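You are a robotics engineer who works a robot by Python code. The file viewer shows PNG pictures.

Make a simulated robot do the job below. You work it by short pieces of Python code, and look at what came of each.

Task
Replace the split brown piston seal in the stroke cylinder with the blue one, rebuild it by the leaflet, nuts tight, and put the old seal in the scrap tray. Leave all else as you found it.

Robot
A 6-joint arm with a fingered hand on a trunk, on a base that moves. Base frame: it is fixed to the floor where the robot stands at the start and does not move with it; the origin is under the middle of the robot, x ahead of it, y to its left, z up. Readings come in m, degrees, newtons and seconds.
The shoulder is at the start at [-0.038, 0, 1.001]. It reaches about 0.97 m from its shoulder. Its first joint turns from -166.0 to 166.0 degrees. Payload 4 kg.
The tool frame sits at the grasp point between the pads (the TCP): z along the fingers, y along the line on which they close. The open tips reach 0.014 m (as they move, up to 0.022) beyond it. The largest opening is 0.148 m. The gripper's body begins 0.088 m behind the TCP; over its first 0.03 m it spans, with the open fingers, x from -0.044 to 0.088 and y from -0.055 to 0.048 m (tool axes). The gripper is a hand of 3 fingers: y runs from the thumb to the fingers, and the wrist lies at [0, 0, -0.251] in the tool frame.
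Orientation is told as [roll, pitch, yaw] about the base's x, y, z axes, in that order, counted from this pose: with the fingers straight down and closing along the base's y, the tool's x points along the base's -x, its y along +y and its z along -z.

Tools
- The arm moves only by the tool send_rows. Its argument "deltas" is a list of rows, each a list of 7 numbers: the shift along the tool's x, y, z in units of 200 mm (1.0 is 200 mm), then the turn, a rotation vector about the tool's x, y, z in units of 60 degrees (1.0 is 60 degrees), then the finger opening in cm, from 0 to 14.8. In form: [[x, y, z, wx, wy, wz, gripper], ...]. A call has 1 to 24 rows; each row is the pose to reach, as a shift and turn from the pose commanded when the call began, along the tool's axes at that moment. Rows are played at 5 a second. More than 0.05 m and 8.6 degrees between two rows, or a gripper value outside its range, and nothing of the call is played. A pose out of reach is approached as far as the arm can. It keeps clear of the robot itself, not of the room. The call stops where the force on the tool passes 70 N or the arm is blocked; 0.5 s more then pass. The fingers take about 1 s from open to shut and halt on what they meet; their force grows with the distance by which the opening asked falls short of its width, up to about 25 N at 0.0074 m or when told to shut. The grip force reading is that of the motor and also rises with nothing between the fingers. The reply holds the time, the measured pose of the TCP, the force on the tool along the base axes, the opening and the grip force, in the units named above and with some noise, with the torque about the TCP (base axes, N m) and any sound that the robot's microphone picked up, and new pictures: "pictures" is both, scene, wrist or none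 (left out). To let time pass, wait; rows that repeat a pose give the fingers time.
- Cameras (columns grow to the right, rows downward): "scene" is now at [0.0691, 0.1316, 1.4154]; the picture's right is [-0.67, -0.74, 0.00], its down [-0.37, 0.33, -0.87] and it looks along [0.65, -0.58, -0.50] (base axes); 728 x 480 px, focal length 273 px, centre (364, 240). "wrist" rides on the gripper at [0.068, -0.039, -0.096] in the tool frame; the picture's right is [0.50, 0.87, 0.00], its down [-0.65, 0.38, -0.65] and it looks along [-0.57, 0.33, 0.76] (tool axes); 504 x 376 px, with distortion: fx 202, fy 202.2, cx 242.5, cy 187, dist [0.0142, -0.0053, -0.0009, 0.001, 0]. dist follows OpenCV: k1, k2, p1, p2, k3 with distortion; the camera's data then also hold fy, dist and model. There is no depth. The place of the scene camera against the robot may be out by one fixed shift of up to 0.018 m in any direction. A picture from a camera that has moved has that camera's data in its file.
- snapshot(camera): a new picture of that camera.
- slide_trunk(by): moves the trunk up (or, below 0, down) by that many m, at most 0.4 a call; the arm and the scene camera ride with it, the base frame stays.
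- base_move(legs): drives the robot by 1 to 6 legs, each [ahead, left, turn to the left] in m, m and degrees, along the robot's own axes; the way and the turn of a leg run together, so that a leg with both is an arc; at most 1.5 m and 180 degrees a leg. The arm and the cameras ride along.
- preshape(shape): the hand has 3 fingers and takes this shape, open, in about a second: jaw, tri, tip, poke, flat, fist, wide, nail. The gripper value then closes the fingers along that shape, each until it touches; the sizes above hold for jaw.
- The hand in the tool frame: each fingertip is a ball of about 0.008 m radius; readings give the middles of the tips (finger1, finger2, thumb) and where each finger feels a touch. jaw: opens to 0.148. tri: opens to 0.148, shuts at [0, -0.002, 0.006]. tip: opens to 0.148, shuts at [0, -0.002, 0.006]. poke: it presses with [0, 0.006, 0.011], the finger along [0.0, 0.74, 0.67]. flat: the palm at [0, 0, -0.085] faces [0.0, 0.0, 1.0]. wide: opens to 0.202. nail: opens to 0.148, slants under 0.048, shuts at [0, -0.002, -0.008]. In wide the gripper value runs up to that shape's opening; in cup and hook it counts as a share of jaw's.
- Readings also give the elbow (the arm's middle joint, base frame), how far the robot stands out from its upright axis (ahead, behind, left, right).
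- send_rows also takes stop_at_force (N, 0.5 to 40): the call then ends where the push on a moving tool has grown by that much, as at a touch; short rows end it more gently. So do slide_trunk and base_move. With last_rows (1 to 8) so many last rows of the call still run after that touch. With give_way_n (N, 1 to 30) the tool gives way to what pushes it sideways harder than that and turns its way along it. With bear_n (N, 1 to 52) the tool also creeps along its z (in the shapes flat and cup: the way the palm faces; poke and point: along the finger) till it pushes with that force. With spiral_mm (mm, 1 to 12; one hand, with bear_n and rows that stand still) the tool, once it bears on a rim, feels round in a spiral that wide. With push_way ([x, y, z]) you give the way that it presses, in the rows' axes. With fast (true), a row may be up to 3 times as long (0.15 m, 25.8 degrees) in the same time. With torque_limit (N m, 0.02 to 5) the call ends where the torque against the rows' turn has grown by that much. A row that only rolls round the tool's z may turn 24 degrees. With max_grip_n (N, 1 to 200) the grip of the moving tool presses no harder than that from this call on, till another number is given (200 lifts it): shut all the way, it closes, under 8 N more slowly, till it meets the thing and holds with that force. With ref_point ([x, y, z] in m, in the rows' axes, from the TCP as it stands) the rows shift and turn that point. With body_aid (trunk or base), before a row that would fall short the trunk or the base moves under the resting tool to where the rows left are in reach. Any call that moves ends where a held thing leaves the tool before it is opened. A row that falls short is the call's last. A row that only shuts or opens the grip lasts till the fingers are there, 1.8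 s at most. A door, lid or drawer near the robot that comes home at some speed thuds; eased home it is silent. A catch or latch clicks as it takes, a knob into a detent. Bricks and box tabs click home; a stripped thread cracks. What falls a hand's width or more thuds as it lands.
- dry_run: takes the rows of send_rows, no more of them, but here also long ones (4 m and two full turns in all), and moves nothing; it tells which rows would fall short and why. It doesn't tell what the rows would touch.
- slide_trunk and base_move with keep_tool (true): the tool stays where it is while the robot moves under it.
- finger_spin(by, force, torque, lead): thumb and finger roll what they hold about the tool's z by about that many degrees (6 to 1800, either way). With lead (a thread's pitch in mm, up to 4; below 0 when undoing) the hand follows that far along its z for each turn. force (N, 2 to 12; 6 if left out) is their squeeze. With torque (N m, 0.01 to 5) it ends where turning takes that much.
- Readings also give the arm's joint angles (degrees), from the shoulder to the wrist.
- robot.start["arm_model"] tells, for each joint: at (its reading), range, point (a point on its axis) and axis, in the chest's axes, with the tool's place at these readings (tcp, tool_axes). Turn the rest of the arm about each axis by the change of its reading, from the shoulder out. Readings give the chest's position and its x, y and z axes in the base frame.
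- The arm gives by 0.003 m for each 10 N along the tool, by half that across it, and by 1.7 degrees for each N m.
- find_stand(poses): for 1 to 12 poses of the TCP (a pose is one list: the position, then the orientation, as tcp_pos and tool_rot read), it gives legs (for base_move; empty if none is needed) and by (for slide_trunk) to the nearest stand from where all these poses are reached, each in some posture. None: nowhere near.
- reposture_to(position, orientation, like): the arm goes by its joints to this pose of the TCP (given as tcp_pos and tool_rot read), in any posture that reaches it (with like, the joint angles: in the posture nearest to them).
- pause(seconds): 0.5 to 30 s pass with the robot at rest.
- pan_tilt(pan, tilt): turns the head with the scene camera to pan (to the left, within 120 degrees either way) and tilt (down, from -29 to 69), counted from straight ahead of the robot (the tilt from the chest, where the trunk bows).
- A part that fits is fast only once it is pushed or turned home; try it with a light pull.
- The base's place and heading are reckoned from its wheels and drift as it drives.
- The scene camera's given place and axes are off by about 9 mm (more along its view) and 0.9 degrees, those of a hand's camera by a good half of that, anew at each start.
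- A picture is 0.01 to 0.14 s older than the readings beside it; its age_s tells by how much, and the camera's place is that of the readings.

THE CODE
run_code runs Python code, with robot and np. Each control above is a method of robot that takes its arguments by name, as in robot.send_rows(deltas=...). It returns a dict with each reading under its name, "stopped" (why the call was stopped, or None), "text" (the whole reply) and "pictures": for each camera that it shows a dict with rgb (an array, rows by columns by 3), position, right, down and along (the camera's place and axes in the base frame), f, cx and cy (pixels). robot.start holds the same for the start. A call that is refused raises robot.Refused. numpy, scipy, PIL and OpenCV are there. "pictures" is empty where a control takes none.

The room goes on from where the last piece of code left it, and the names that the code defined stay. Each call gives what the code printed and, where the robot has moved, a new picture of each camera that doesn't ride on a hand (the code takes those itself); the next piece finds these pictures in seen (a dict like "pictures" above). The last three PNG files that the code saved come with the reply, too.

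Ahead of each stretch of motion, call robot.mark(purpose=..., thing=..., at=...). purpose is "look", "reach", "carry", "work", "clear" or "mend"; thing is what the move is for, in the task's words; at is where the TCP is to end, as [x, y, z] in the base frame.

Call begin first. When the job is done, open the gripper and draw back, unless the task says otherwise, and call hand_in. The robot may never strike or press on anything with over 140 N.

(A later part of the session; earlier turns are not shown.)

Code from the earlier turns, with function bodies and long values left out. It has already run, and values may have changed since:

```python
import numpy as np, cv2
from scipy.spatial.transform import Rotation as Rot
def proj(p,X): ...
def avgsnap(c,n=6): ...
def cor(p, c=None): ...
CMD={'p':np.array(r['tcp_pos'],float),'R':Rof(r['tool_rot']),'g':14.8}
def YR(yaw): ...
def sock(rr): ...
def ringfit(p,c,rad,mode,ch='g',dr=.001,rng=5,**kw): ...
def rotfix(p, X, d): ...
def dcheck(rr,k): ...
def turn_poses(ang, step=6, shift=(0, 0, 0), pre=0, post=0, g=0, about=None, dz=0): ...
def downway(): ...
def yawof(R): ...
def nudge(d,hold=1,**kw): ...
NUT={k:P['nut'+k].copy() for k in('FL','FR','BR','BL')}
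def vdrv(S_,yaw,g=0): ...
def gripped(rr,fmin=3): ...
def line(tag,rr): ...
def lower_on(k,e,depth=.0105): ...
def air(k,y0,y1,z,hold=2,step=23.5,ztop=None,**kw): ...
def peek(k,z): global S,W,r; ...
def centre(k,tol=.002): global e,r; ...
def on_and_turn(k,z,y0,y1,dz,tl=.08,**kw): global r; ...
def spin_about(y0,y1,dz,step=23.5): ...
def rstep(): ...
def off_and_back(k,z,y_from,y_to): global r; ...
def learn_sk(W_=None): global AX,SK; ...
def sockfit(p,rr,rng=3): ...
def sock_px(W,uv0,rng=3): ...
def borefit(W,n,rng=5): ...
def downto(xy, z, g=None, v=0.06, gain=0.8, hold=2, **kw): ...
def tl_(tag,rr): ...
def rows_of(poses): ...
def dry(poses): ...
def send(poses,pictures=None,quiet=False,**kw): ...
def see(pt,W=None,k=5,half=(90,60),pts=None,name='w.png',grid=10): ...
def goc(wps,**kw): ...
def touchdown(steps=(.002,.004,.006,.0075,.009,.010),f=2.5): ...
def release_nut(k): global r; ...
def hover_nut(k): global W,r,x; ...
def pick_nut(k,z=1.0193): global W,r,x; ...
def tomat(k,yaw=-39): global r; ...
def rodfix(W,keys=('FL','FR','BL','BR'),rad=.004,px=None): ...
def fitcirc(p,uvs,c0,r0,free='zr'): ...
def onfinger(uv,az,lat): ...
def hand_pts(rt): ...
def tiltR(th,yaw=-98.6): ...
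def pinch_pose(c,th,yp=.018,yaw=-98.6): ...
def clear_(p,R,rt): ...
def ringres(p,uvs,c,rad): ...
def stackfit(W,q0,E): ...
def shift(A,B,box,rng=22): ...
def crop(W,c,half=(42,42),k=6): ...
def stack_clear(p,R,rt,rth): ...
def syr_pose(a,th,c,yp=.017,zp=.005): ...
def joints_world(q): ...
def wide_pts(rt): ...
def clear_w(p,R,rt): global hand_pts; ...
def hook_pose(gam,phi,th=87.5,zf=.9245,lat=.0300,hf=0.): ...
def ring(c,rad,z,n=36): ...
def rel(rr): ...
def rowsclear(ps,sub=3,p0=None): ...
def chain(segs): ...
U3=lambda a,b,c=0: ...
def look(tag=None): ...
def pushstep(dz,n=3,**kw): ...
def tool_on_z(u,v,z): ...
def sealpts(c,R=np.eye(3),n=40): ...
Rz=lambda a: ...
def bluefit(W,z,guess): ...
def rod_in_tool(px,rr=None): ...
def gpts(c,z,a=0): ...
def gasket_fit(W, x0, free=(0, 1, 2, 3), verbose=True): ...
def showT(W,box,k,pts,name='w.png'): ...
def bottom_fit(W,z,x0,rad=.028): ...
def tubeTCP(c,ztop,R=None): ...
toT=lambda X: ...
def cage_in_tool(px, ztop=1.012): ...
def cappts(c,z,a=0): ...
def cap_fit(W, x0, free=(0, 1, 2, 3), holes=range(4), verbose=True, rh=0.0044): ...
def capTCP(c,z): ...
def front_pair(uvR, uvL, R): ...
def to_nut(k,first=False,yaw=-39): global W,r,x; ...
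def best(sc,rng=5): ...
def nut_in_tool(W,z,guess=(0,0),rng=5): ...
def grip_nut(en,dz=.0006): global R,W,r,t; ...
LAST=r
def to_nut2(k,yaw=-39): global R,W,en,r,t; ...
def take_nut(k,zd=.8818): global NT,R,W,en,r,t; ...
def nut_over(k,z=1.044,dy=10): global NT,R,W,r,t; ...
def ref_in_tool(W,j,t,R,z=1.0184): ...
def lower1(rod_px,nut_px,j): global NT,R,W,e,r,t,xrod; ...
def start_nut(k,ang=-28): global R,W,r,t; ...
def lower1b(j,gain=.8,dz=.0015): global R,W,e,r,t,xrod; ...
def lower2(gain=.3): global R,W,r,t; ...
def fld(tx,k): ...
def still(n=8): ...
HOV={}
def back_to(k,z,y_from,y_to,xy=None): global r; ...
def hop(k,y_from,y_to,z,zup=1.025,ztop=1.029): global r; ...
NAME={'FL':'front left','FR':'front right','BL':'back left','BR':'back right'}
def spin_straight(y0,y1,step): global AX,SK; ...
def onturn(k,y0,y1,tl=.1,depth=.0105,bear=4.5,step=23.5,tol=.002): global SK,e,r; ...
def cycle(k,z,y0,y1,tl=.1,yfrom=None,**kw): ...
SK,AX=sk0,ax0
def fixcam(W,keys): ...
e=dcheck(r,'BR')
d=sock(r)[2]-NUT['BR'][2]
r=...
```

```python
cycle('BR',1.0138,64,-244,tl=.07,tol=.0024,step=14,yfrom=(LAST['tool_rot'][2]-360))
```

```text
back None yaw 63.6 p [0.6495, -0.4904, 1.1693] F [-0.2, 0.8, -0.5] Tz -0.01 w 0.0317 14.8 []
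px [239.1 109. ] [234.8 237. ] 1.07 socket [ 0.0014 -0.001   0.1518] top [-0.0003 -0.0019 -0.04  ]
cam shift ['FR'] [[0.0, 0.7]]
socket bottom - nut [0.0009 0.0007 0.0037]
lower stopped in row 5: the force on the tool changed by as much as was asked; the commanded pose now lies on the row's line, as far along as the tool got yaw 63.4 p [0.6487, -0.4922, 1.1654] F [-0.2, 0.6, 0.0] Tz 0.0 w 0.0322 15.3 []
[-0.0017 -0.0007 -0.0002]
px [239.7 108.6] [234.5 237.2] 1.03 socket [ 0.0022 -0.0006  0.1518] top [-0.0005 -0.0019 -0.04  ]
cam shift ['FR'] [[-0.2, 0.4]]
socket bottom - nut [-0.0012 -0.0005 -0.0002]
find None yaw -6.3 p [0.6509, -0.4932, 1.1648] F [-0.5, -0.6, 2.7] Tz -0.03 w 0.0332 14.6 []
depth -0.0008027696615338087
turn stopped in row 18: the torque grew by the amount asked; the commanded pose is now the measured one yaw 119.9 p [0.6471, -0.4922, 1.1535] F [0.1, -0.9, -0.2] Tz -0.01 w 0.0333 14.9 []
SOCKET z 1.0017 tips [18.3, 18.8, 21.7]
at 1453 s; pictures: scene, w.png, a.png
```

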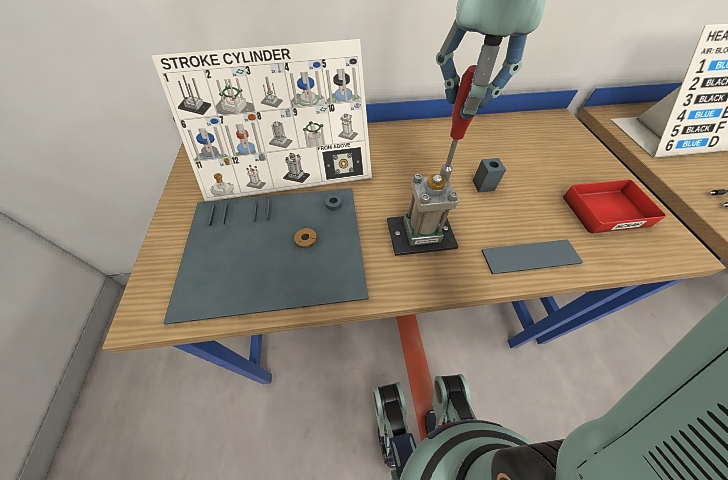

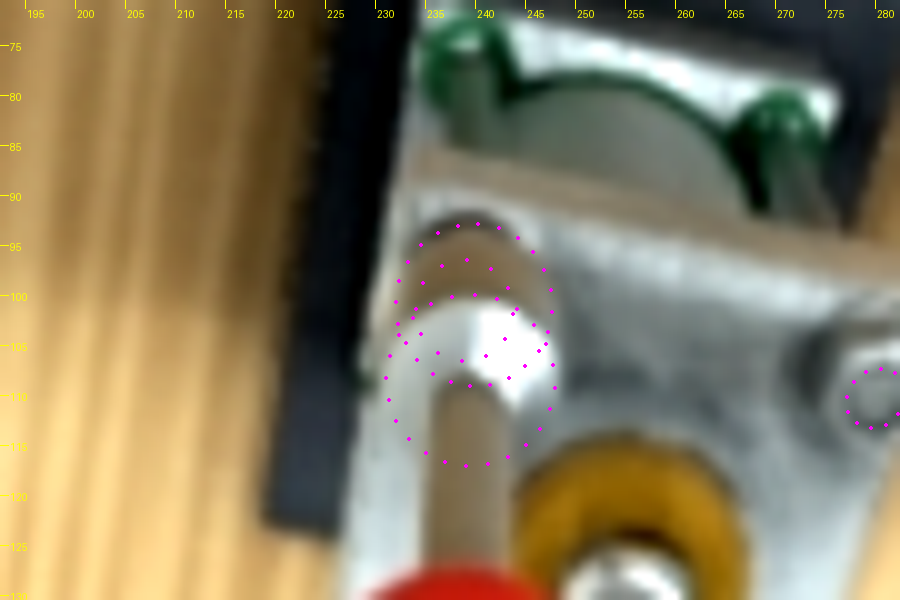

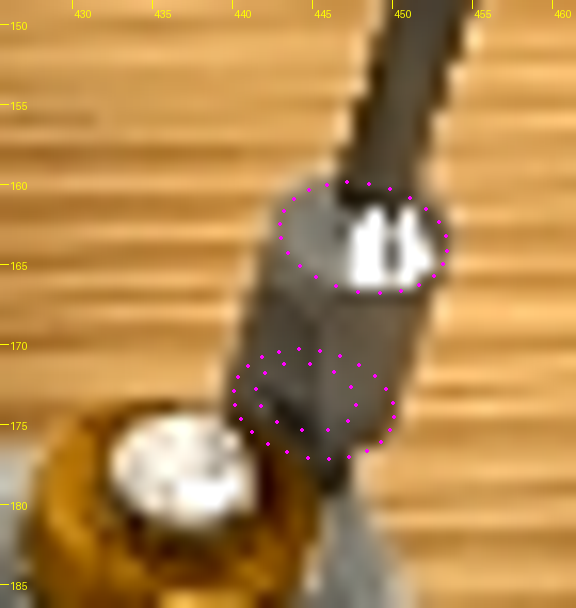

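```python
robot.mark(purpose='work',thing='back right nut: tighten with the driver',at=[NUT['BR'][0],NUT['BR'][1],1.153])
NUT['BR'][2]=1.0132
def back_to(k,z,y_from,y_to,xy=None,**kw):
    global r
    p=CMD['p'].copy();zt=z+.0045+SK[2];sg=np.sign(y_to-y_from);c=CMD['p']+CMD['R']@SK;c[2]=z+.0045
    ps=[(p+[0,0,(zt-p[2])*s],YR(y_from+sg*d),0) for s,d in((.25,1),(.7,2),(1,2))]
    N=max(3,min(19,int(np.ceil(abs(y_to-y_from)/rstep()))+1));w=np.ones(N);w[0]=w[-1]=.5;c1=np.r_[c[:2] if xy is None else xy,z+.0042]
    ps+=[vdrv(c+(c1-c)*s,y_from+sg*2+(y_to-y_from-sg*2)*s) for s in np.cumsum(w)/w.sum()];ps+=[ps[-1]]*2
    r=send(ps,quiet=True,**kw);line('back',r);assert gripped(r)
back_to('BR',1.0135,-240.1,8,HOV['BR'],max_grip_n=25)
learn_sk();e=dcheck(r,'BR');print(r['fingertips'])
```

```text
back None yaw 8.0 p [0.651, -0.4919, 1.1715] F [0.0, 0.3, -1.0] Tz -0.01 w 0.0328 24.8 []
px [240.3 109. ] [234.  238.1] 0.95 socket [0.0023 0.0003 0.1518] top [-0.0013 -0.0018 -0.04  ]
cam shift ['FL', 'FR'] [[0.7, 0.1], [0.7, 0.2]]
socket bottom - nut [-0.0007  0.0016  0.0065]
[[0.016, 0.0088, 0.0033], [-0.0162, 0.0085, 0.0045], [-0.0007, -0.0216, 0.0044]]
at 1457 s; pictures: scene, w.png, a.png
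```

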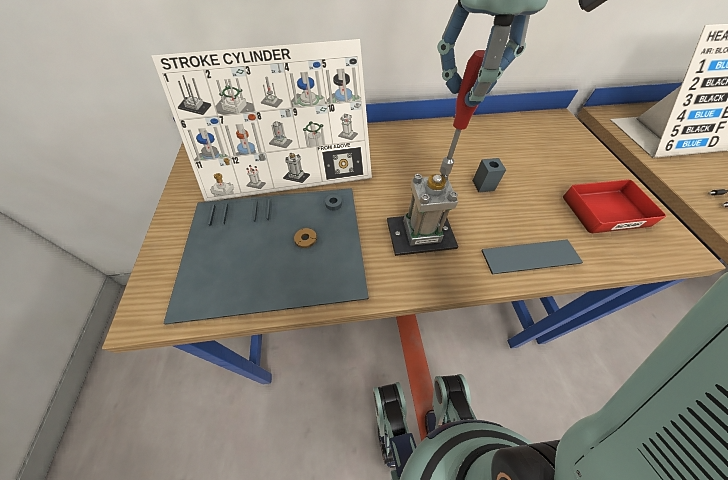

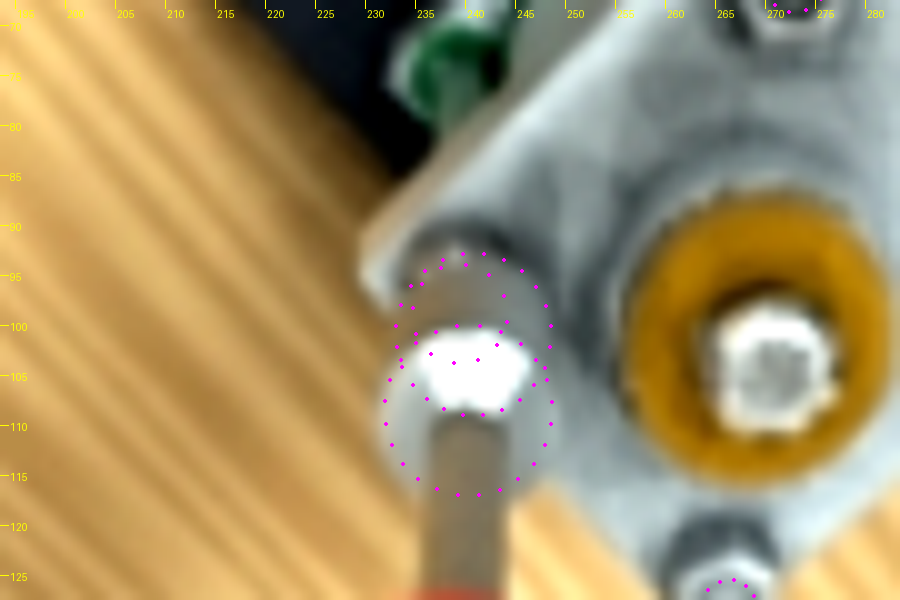

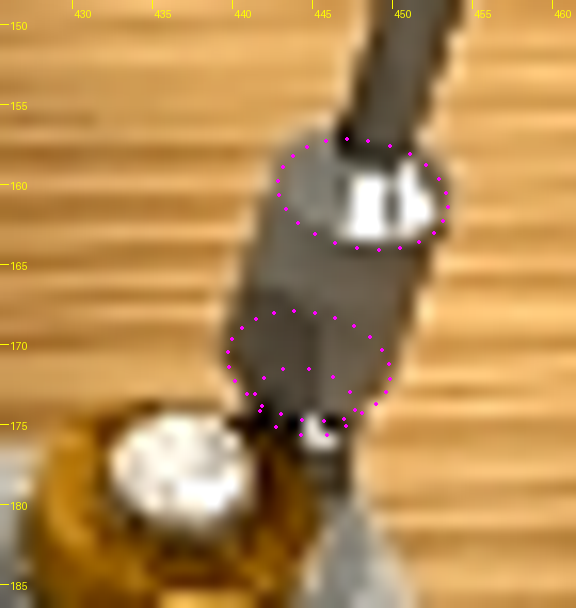

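```python
def yawc(): 
    return np.degrees(Rot.from_matrix(CMD['R']@YR(0).T).as_rotvec()[2])
def engage(k):
    global r,e
    r,d=lower_on(k,e,depth=.0105)
    if d>-.005:
        learn_sk();e=dcheck(r,k);assert np.hypot(*e[:2])<.004
        r=send(turn_poses(-72,step=4,shift=np.r_[-e[:2]*.6,0]),quiet=True,bear_n=5,push_way=downway(),torque_limit=.06);line('find',r);d=sock(r)[2]-NUT[k][2];print('depth',d)
    return d
d=engage('BR')
```

```text
lower stopped in row 5: the force on the tool changed by as much as was asked; the commanded pose now lies on the row's line, as far along as the tool got yaw 7.9 p [0.6521, -0.494, 1.1633] F [-0.9, 0.2, 0.1] Tz -0.01 w 0.0321 25.6 []
[-0.0005  0.0001 -0.0017]
px [239.9 109.2] [234.5 238.8] 0.95 socket [ 0.0019 -0.0001  0.1518] top [-0.0016 -0.0013 -0.04  ]
cam shift ['FL', 'FR', 'BL'] [[0.0, 0.6], [0.1, 1.1], [0.2, 0.5]]
socket bottom - nut [ 0.0008  0.0006 -0.0017]
find stopped in row 18: the torque grew by the amount asked; the commanded pose is now the measured one yaw -62.2 p [0.651, -0.4947, 1.1614] F [0.3, -1.2, 2.0] Tz 0.06 w 0.0317 25.1 []
depth -0.003583443306958367
at 1463 s; pictures: scene, w.png, a.png
```

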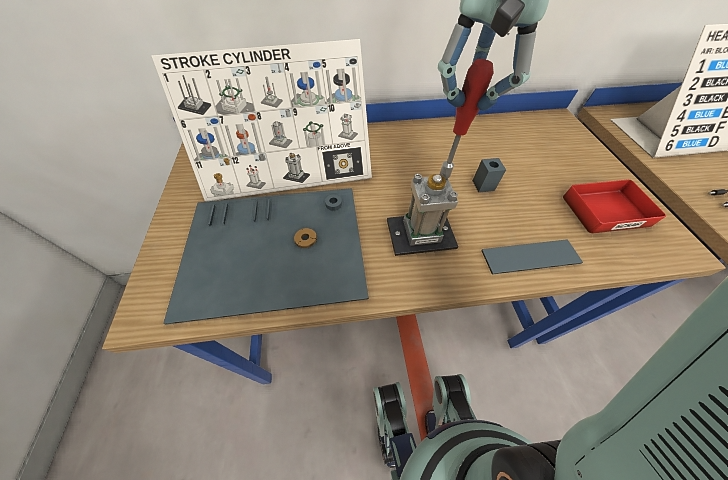

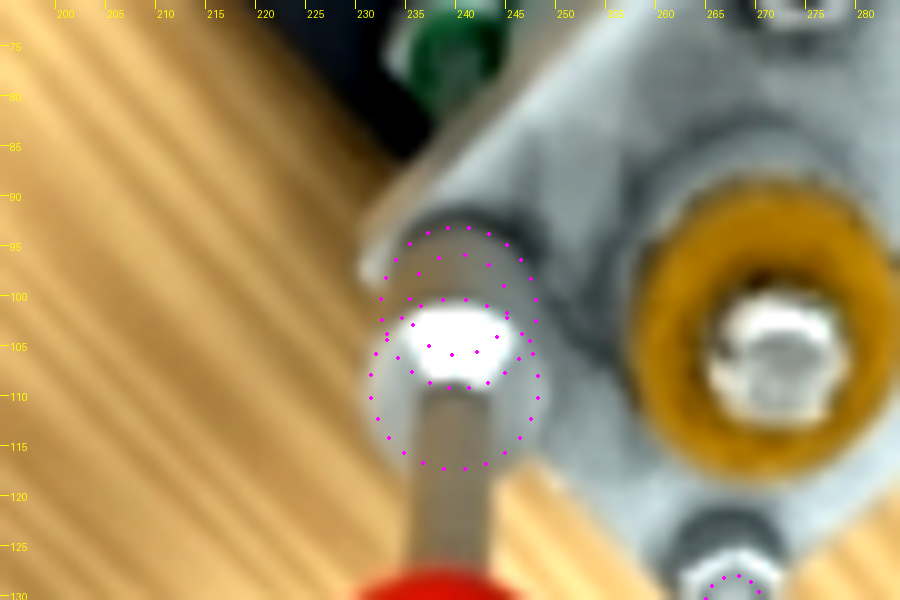

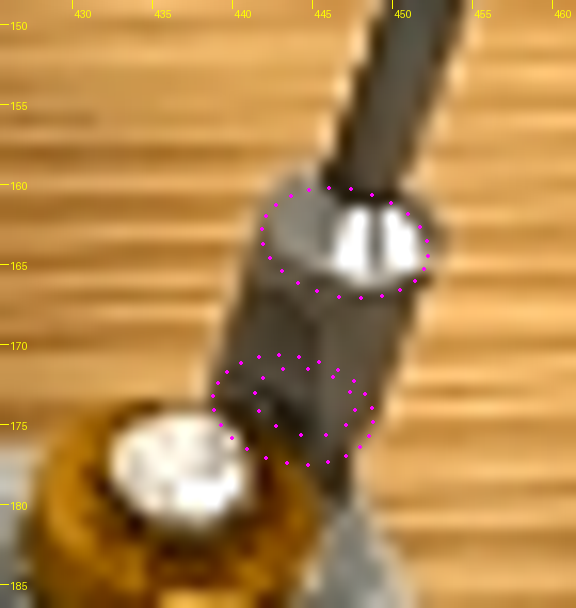

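```python
def sink(k,ang=4):
    global r
    r=send(turn_poses(ang,step=1.4,post=4),quiet=True,bear_n=5,push_way=downway(),torque_limit=.2);line('sink',r);d=sock(r)[2]-NUT[k][2];print('depth',d);return d
d=sink('BR')
```

```text
sink None yaw -58.5 p [0.6499, -0.4945, 1.1532] F [0.4, 0.1, 0.5] Tz 0.01 w 0.0317 24.9 []
depth -0.011783460801621626
at 1464 s; pictures: scene
```

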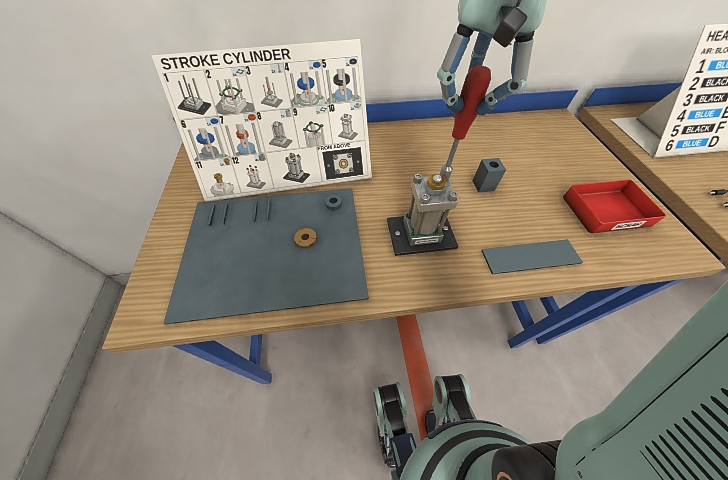

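```python
def tighten(ang,tl,step=4):
    global r
    y0=LAST['tool_rot'][2]
    r=send(turn_poses(-ang,step=step),quiet=True,bear_n=3,push_way=downway(),torque_limit=tl);line('tighten',r)
    print('turned',round((y0-r['tool_rot'][2])%360,1),'T',r['wrist_torque'],'tips',[round(float(np.hypot(*x[:2]))*1e3,1) for x in r['fingertips']],'touch',r.get('touch'))
tighten(96,.15)
```

```text
tighten stopped in row 5: the torque grew by the amount asked; the commanded pose is now the measured one yaw -73.0 p [0.6498, -0.4942, 1.1533] F [-0.2, 0.7, -0.2] Tz 0.16 w 0.0313 25.4 []
turned 14.5 T [0.03, -0.01, 0.16] tips [17.5, 16.5, 19.5] touch [[0.013, 0.0069, 0.0041], [-0.0122, 0.0064, 0.0038], [0.0007, -0.0169, 0.0031]]
at 1466 s; pictures: scene
```

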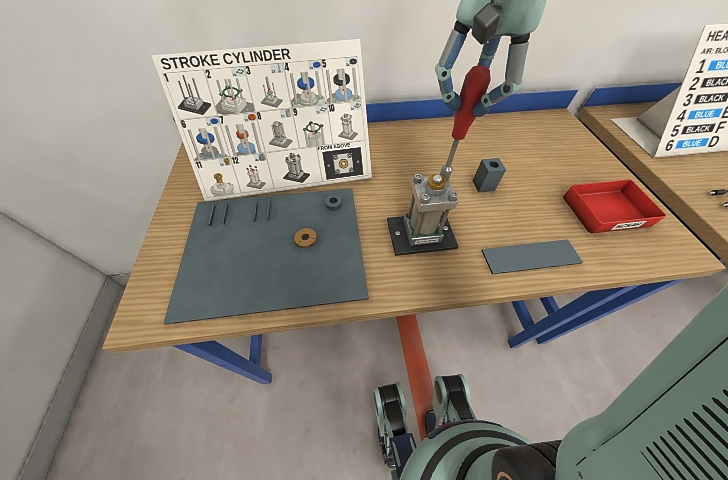

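```python
tighten(9,.09,step=1.5)
```

```text
tighten None yaw -81.6 p [0.6496, -0.4942, 1.1533] F [1.6, 0.1, 3.0] Tz 0.18 w 0.0299 25.0 []
turned 8.6 T [-0.03, 0.03, 0.18] tips [17.5, 16.5, 18.4] touch [[0.0115, 0.0067, 0.0043], [-0.0116, 0.0069, 0.004], [-0.0003, -0.0156, 0.0049]]
at 1469 s; pictures: scene
```

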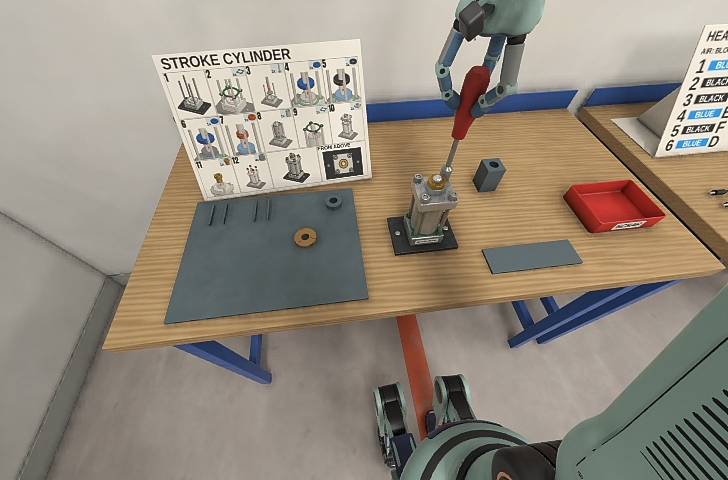

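```python
tighten(24,.07,step=2)
```

```text
tighten stopped in row 12: the torque grew by the amount asked; the commanded pose is now the measured one yaw -102.4 p [0.6497, -0.4941, 1.1535] F [0.7, -1.0, 0.2] Tz 0.23 w 0.0296 25.2 []
turned 20.8 T [-0.03, 0.01, 0.23] tips [17.5, 16.5, 18.4] touch [[0.012, 0.0077, 0.0036], [-0.0122, 0.0074, 0.0042], [-0.001, -0.016, 0.0034]]
at 1473 s; pictures: scene
```

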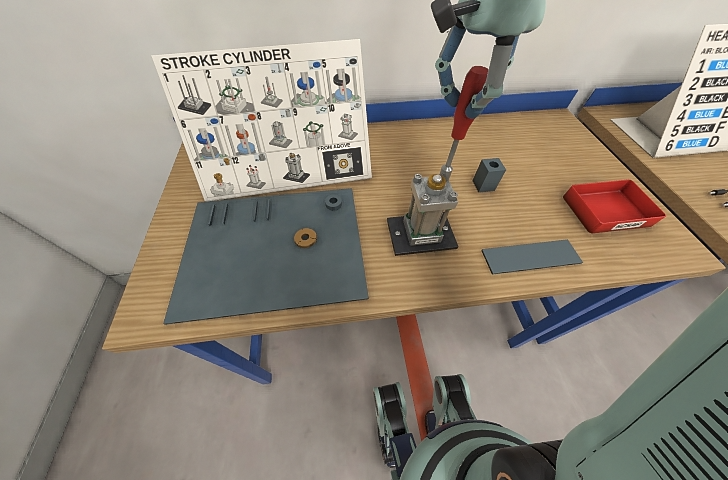

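```python
tighten(26,.09,step=2)
```

```text
tighten stopped in row 8: the torque grew by the amount asked; the commanded pose is now the measured one yaw -115.2 p [0.6497, -0.4938, 1.1534] F [1.4, -0.4, 1.0] Tz 0.29 w 0.0295 25.1 []
turned 12.8 T [-0.02, 0.03, 0.29] tips [17.5, 17.5, 18.4] touch [[0.0114, 0.0076, 0.0042], [-0.0117, 0.0067, 0.0038], [0.0003, -0.0164, 0.004]]
at 1476 s; pictures: scene
```

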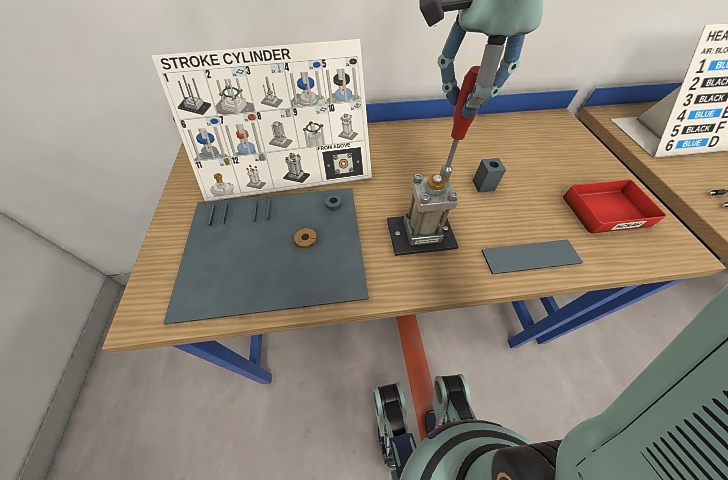

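```python
tighten(4,.06,step=.8)
```

```text
tighten stopped in row 5: the torque grew by the amount asked; the commanded pose is now the measured one yaw -117.7 p [0.65, -0.4939, 1.1534] F [0.7, -1.0, -0.3] Tz 0.27 w 0.0295 25.3 []
turned 2.5 T [-0.04, 0.04, 0.27] tips [17.5, 17.5, 18.4] touch [[0.0125, 0.0065, 0.0043], [-0.0116, 0.0072, 0.0037], [-0.0001, -0.0159, 0.0034]]
at 1478 s; pictures: scene
```

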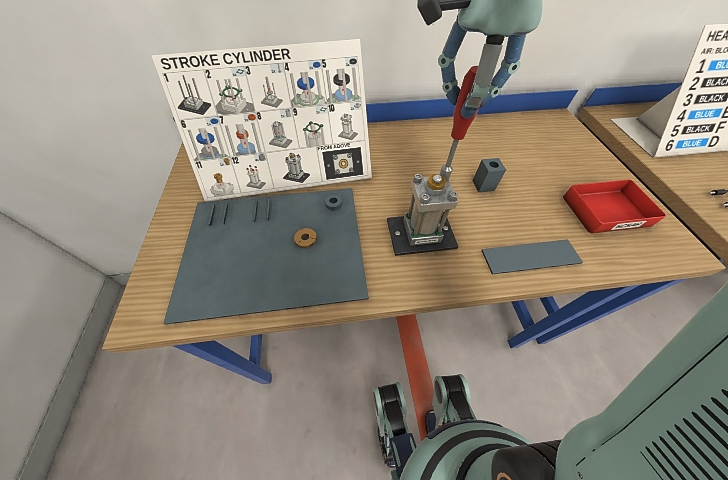

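```python
def hop(k,y_from,y_to,z,zup=1.025,ztop=1.029,unwind=0):
    global r
    robot.mark(purpose='carry',thing='nut driver, to the '+NAME[k]+' nut',at=[NUT[k][0],NUT[k][1],z+.152])
    ps=turn_poses(unwind,step=6) if unwind else [];p=(ps[-1][0] if ps else CMD['p']).copy();y_from+=unwind
    zt=zup+SK[2];s0=CMD['p']+CMD['R']@SK;s1=np.array([*NUT[k][:2],z])
    ps+=[(p+[0,0,(zt-p[2])*s],YR(y_from+d),0) for s,d in((.15,.5),(.5,1),(1,1))]
    N=max(8,int(np.ceil(abs(y_to-y_from)/23.5))+1);w=np.ones(N);w[0]=w[-1]=.5
    for s in np.cumsum(w)/w.sum():
        h=np.clip((s-.05)/.7,0,1);h=h*h*(3-2*h);x=s0+(s1-s0)*h;x[2]=np.interp(s,[0,.12,.7,1],[zup,ztop,ztop,s1[2]]);ps.append(vdrv(x,y_from+1+(y_to-y_from-1)*s))
    tx=dry(ps);assert tx.startswith('every row is in reach'),tx
    r=send(ps+[ps[-1]]*3,quiet=True,fast=True);line('hop',r);assert gripped(r)
hop('FL',-117.7,-25.7,1.0178,zup=1.03,ztop=1.041,unwind=12)
learn_sk();e=dcheck(r,'FL');print(r['fingertips'])
```

```text
hop None yaw -26.5 p [0.6085, -0.4356, 1.1703] F [-0.3, -0.2, -0.8] Tz 0.02 w 0.0291 24.5 []
px [239.7 110.2] [235.9 236.8] 0.9 socket [0.0004 0.0003 0.1518] top [ 0.0001 -0.0015 -0.04  ]
cam shift ['FR', 'BR'] [[0.9, -0.0], [0.7, 0.0]]
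socket bottom - nut [ 0.0028 -0.0017  0.0053]
[[0.016, 0.0068, 0.0036], [-0.014, 0.0095, 0.003], [0.0003, -0.0184, 0.0036]]
at 1482 s; pictures: scene, w.png, a.png
```

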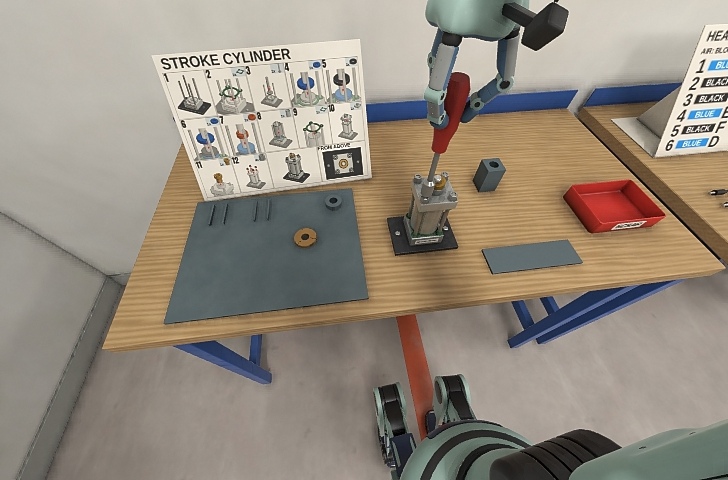

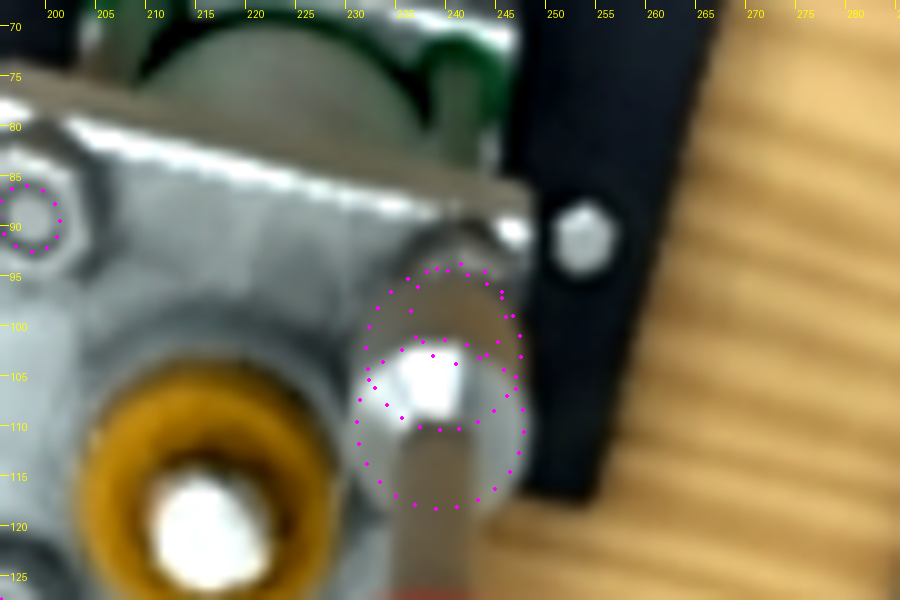

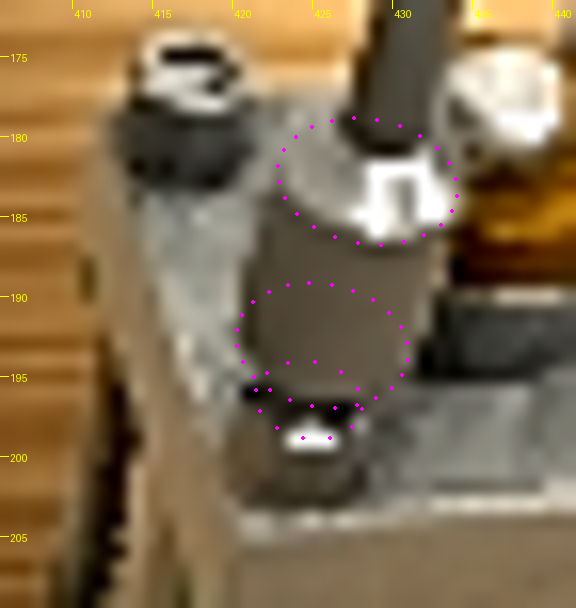

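```python
robot.mark(purpose='work',thing='front left nut: tighten with the driver',at=[NUT['FL'][0],NUT['FL'][1],1.153])
centre('FL',.002);d=engage('FL')
if -.008<d<-.002 and r['stopped']: d=sink('FL')
```

```text
cam shift ['FR', 'BR'] [[0.9, -0.0], [0.7, 0.0]]
socket bottom - nut [ 0.0028 -0.0014  0.0053]
cam shift ['FR', 'BR'] [[0.4, -1.4], [0.7, -1.0]]
socket bottom - nut [ 0.0008 -0.0006  0.0042]
lower None yaw -26.0 p [0.6056, -0.433, 1.1553] F [-0.2, 0.5, 0.2] Tz 0.0 w 0.0282 25.0 []
[-0.0011  0.0021 -0.0097]
at 1484 s; pictures: scene, w.png, a.png
```

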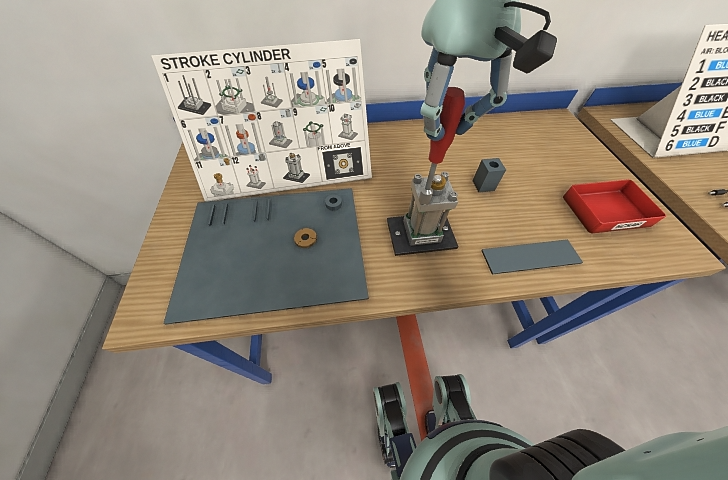

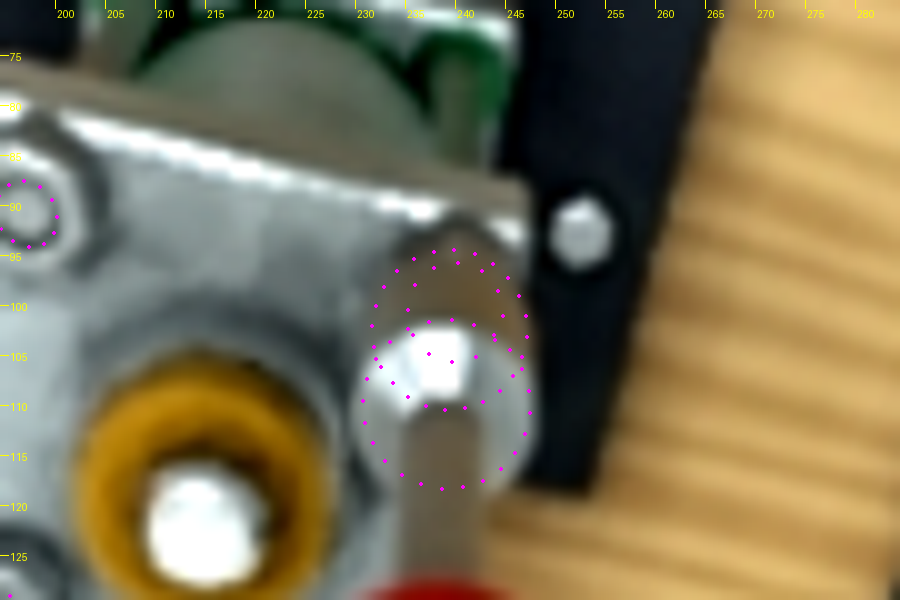

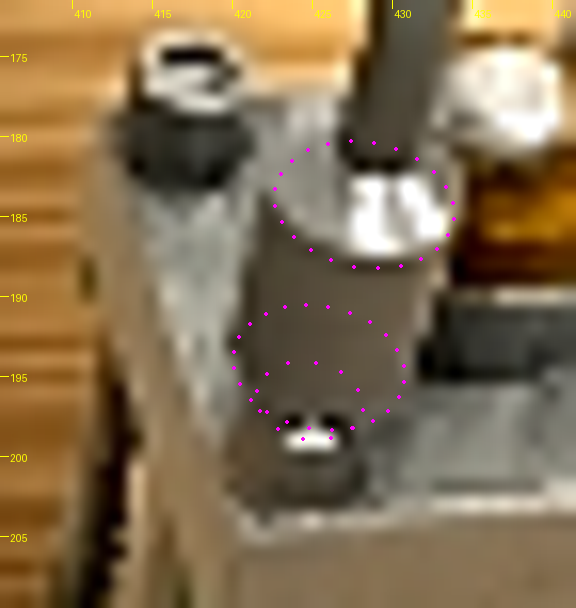

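```python
tighten(96,.30)
```

```text
tighten stopped in row 9: the torque grew by the amount asked; the commanded pose is now the measured one yaw -56.9 p [0.606, -0.4333, 1.1552] F [1.6, 0.7, -0.1] Tz 0.38 w 0.0282 25.3 []
turned 30.9 T [0.03, -0.09, 0.38] tips [16.4, 16.9, 17.9] touch [[0.011, 0.0089, 0.009], [-0.013, 0.0047, 0.0079], [0.0002, -0.0161, 0.0046]]
at 1488 s; pictures: scene
```

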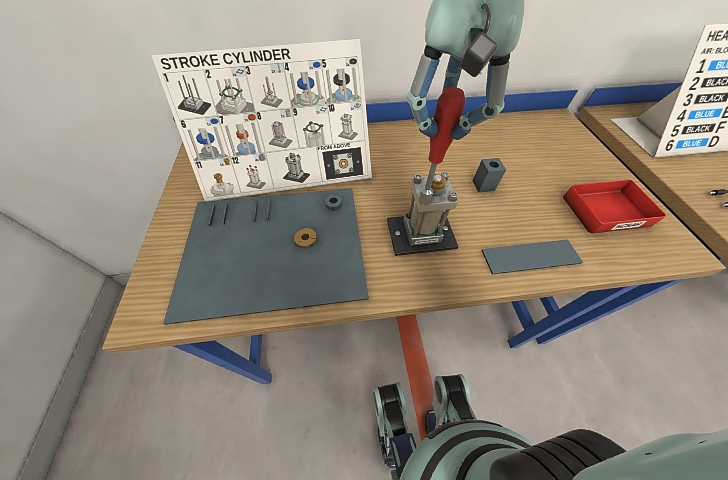

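```python
hop('FR',-56.9,-29.4,1.0178,zup=1.021,ztop=1.023,unwind=15)
learn_sk();e=dcheck(r,'FR');print(r['fingertips'],r['touch'])
```

```text
hop None yaw -30.2 p [0.5995, -0.486, 1.1691] F [0.0, 0.7, -1.0] Tz -0.03 w 0.0282 25.3 []
px [236.7 108.4] [237.6 238.7] 0.82 socket [ 0.0006 -0.0043  0.1518] top [-0.0009  0.     -0.04  ]
cam shift ['FL'] [[0.2, -1.1]]
socket bottom - nut [-0.0035 -0.0044  0.0041]
[[0.0121, 0.0092, 0.0027], [-0.0153, 0.0085, 0.0038], [0.0005, -0.0179, 0.0044]] [[0.0119, 0.0081, 0.0068], [-0.0134, 0.0071, 0.0066], [0.0009, -0.0162, 0.0037]]
at 1492 s; pictures: scene, w.png, a.png
```

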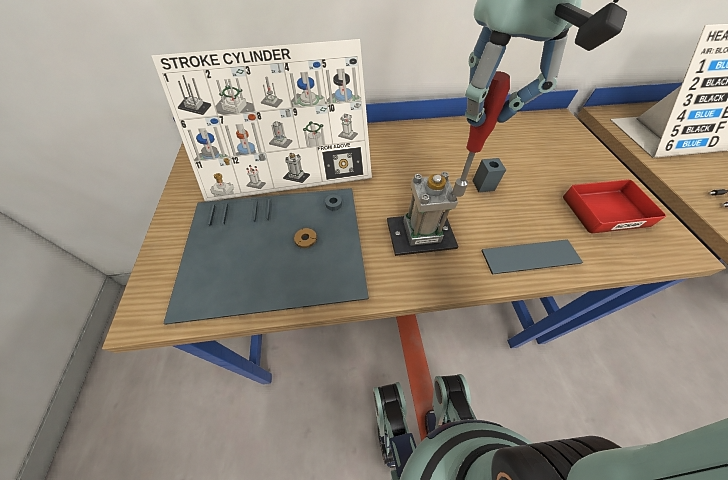

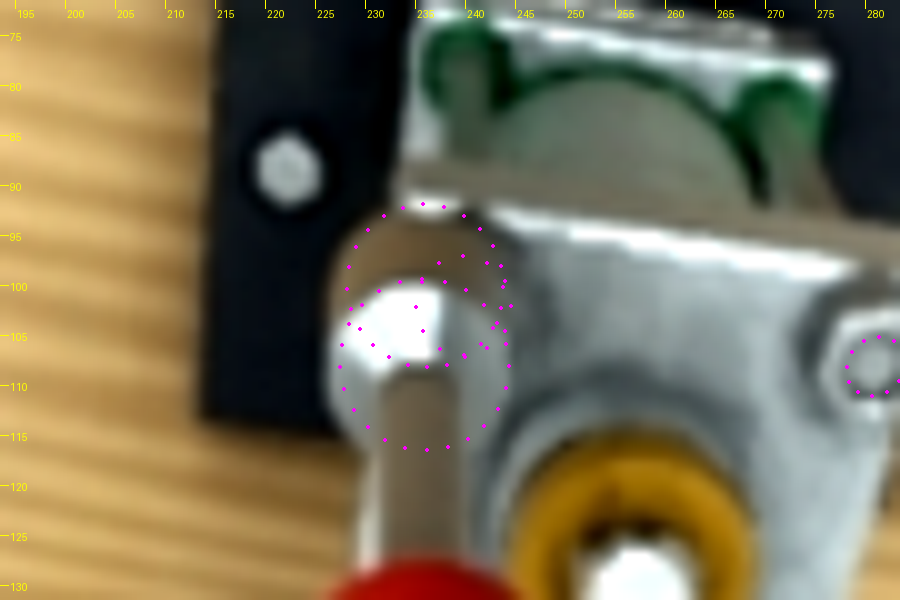

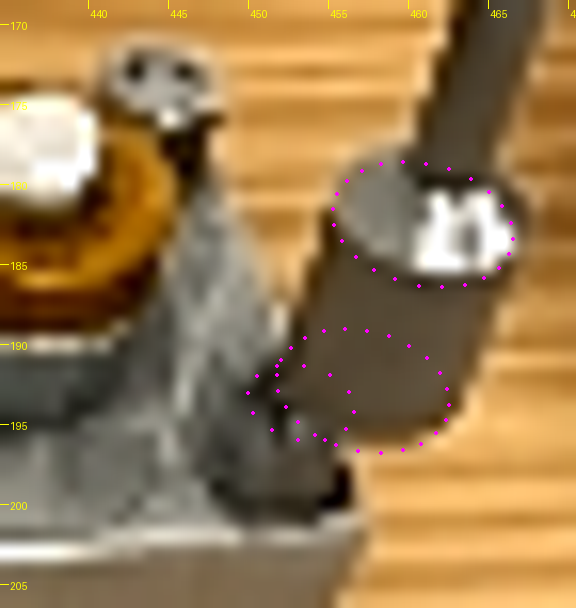

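```python
robot.mark(purpose='work',thing='front right nut: tighten with the driver',at=[NUT['FR'][0],NUT['FR'][1],1.153])
learn_sk();learn_sk();e=dcheck(r,'FR');assert np.hypot(*e[:2])<.009
r=nudge([-e[0]*.9,-e[1]*.9,0],hold=2,quiet=True);learn_sk();centre('FR',.0022);d=engage('FR')
if -.008<d<-.002 and r['stopped']: d=sink('FR')
```

```text
px [235.9 108.2] [237.7 239. ] 0.93 socket [ 0.0004 -0.0053  0.1518] top [-0.001   0.0002 -0.04  ]
px [235.9 108.2] [237.7 239. ] 0.94 socket [ 0.0004 -0.0053  0.1518] top [-0.001   0.0002 -0.04  ]
cam shift ['FL'] [[0.2, -1.1]]
socket bottom - nut [-0.0036 -0.0046  0.0042]
px [235.9 108.4] [237.8 238.6] 0.92 socket [ 0.0001 -0.0052  0.1517] top [-0.0007  0.     -0.04  ]
cam shift ['FL'] [[-0.1, -0.6]]
socket bottom - nut [-0.0003 -0.0005  0.0046]
lower stopped in row 5: the force on the tool changed by as much as was asked; the commanded pose now lies on the row's line, as far along as the tool got yaw -30.2 p [0.6013, -0.4817, 1.1653] F [0.1, 0.1, 0.8] Tz -0.02 w 0.0285 25.0 []
[-0.0014 -0.0003  0.0004]
px [232.9 106.6] [239.9 237.8] 0.86 socket [ 0.     -0.0096  0.1517] top [ 0.0004  0.0006 -0.0401]
cam shift ['FL'] [[0.2, -0.5]]
socket bottom - nut [-0.0027 -0.0052  0.0004]
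Traceback (most recent call last):
  File "code371", line 3, in <module>
    r=nudge([-e[0]*.9,-e[1]*.9,0],hold=2,quiet=True);learn_sk();centre('FR',.0022);d=engage('FR')
                                                                                     ~~~~~~^^^^^^
  File "code360", line 7, in engage
    learn_sk();e=dcheck(r,k);assert np.hypot(*e[:2])<.004
                                    ^^^^^^^^^^^^^^^^^^^^^
AssertionError
at 1494 s; pictures: scene, w.png, a.png
```

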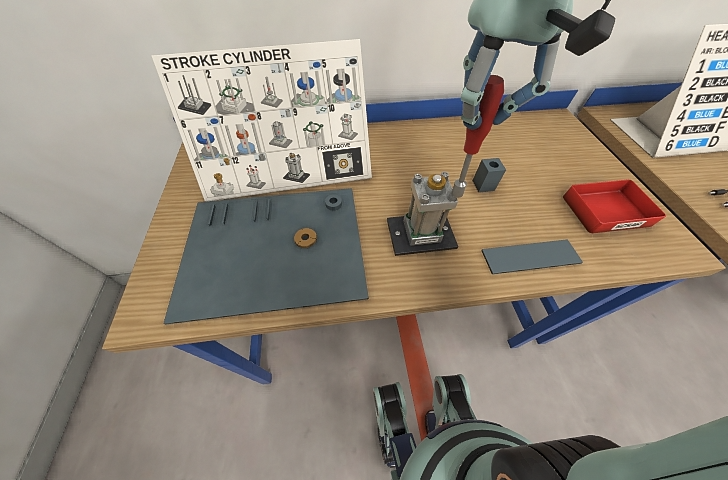

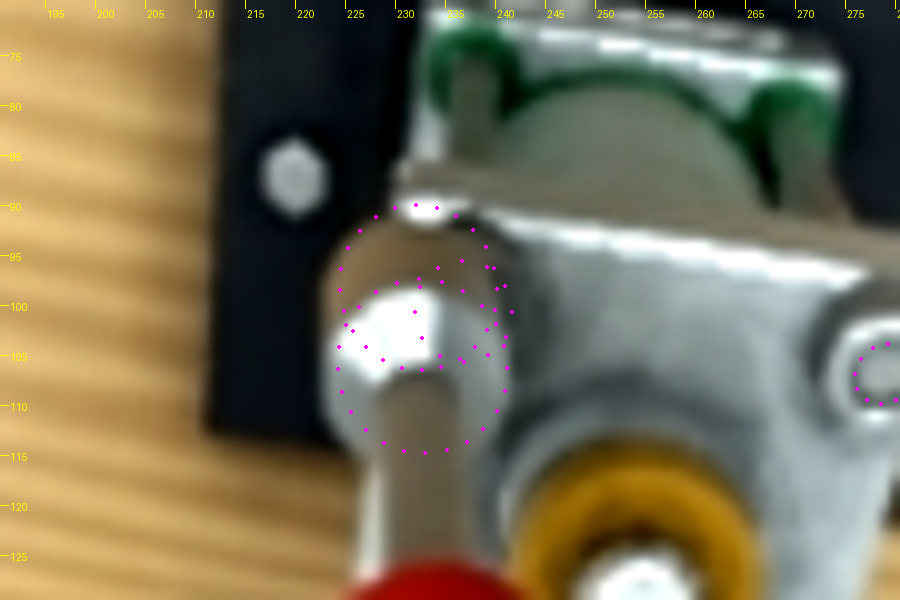

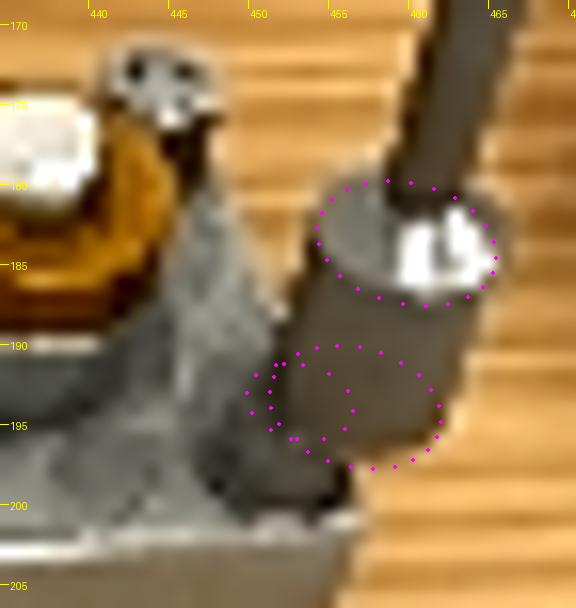

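```python
print(r['fingertips'],r['touch'])
robot.mark(purpose='mend',thing='nut driver leaning in the fingers',at=[float(x) for x in CMD['p']+[0,0,.005]])
p=CMD['p'].copy();r=send([(p+[0,0,z],CMD['R'],0) for z in(.002,.004,.005,.005)],quiet=True);line('up',r);print(r['fingertips'],r['touch'])
learn_sk();learn_sk();e=dcheck(r,'FR')
W=avgsnap('wrist',6);showT(W,(170,80,320,290),4,None,name='a.png')
```

```text
[[0.0142, 0.0071, 0.0043], [-0.0132, 0.0088, 0.0027], [0.0005, -0.0179, 0.0044]] [[0.0121, 0.008, 0.0089], [-0.013, 0.0055, 0.0086], [0.0001, -0.0167, 0.0039]]
up None yaw -30.2 p [0.602, -0.4817, 1.1711] F [-0.3, 0.3, -0.9] Tz -0.01 w 0.0285 24.9 []
[[0.0142, 0.0071, 0.0043], [-0.0132, 0.0088, 0.0027], [0.0005, -0.0179, 0.0044]] [[0.0117, 0.0082, 0.0081], [-0.0137, 0.0044, 0.0077], [0.0003, -0.0164, 0.0044]]
px [232.7 106.4] [240.  237.8] 0.87 socket [ 0.0001 -0.01    0.1517] top [ 0.0005  0.0006 -0.0401]
px [232.9 106.4] [240.  237.8] 0.87 socket [ 0.0003 -0.0097  0.1516] top [ 0.0005  0.0006 -0.0401]
cam shift ['FL'] [[0.7, -0.2]]
socket bottom - nut [-0.0031 -0.0051  0.0063]
at 1495 s; pictures: scene, w.png, a.png
```

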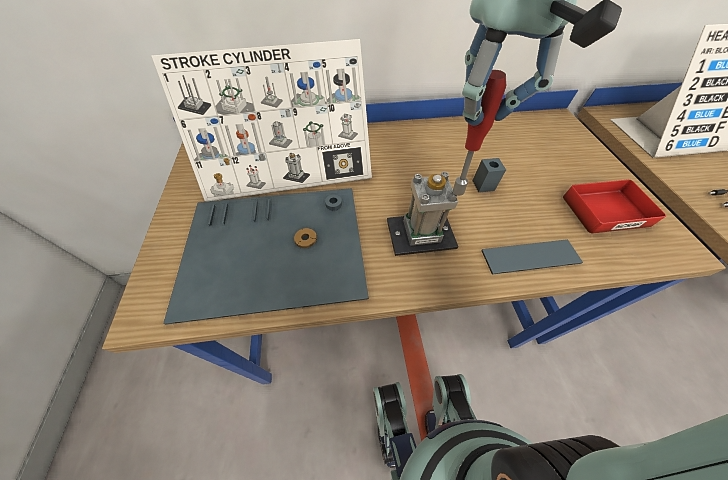

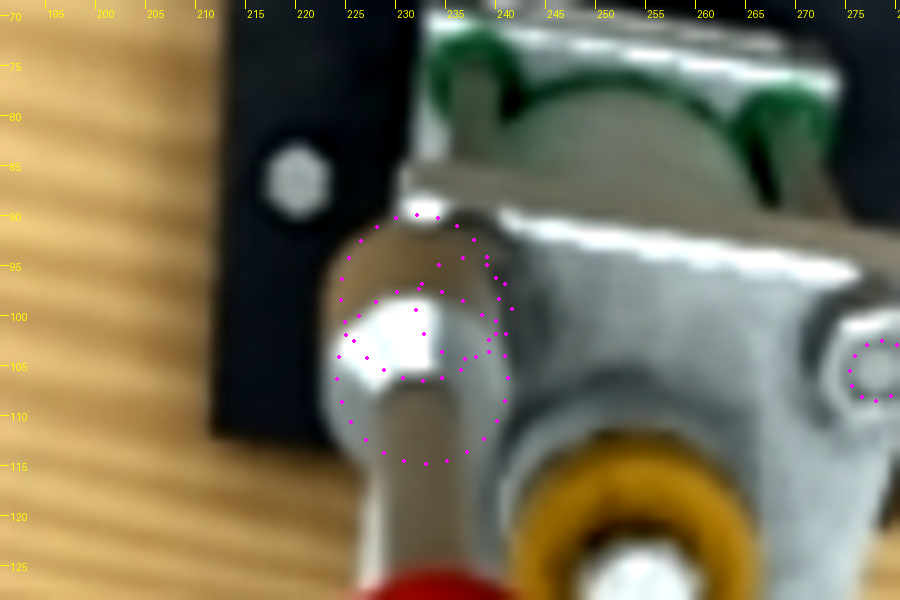

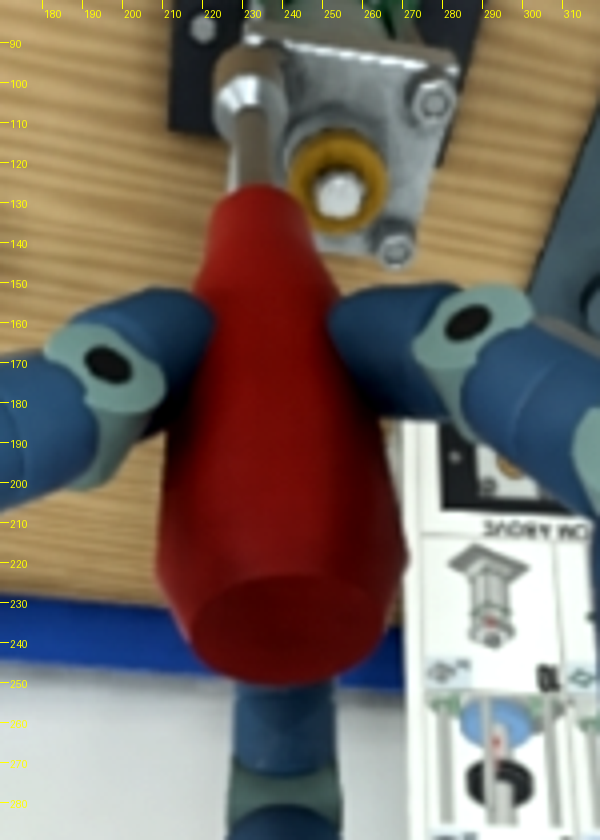

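```python
r=send([(CMD['p'],CMD['R'],0)]*4,quiet=True,max_grip_n=13);line('ease',r);print(r['fingertips'],r['touch'])
learn_sk();learn_sk();e=dcheck(r,'FR')
W=avgsnap('wrist',6);showT(W,(170,80,320,290),4,None,name='a.png')
```

```text
ease None yaw -30.2 p [0.602, -0.4817, 1.1711] F [0.5, 0.1, -0.7] Tz 0.01 w 0.0276 13.1 []
[[0.0143, 0.0075, 0.0027], [-0.013, 0.0085, 0.0031], [-0.0007, -0.0199, 0.0052]] [[0.0119, 0.0073, 0.0062], [-0.0119, 0.0051, 0.0065], [0.0, -0.0165, 0.0053]]
px [235.9 108.4] [236.3 236.5] 0.92 socket [-0.     -0.005   0.1516] top [ 0.0006 -0.0015 -0.0402]
px [236.1 108.4] [236.1 236.3] 0.92 socket [ 0.0001 -0.0047  0.1516] top [ 0.0007 -0.0017 -0.0402]
cam shift ['FL'] [[0.7, -0.1]]
socket bottom - nut [-0.0003 -0.0006  0.0063]
at 1496 s; pictures: scene, w.png, a.png
```

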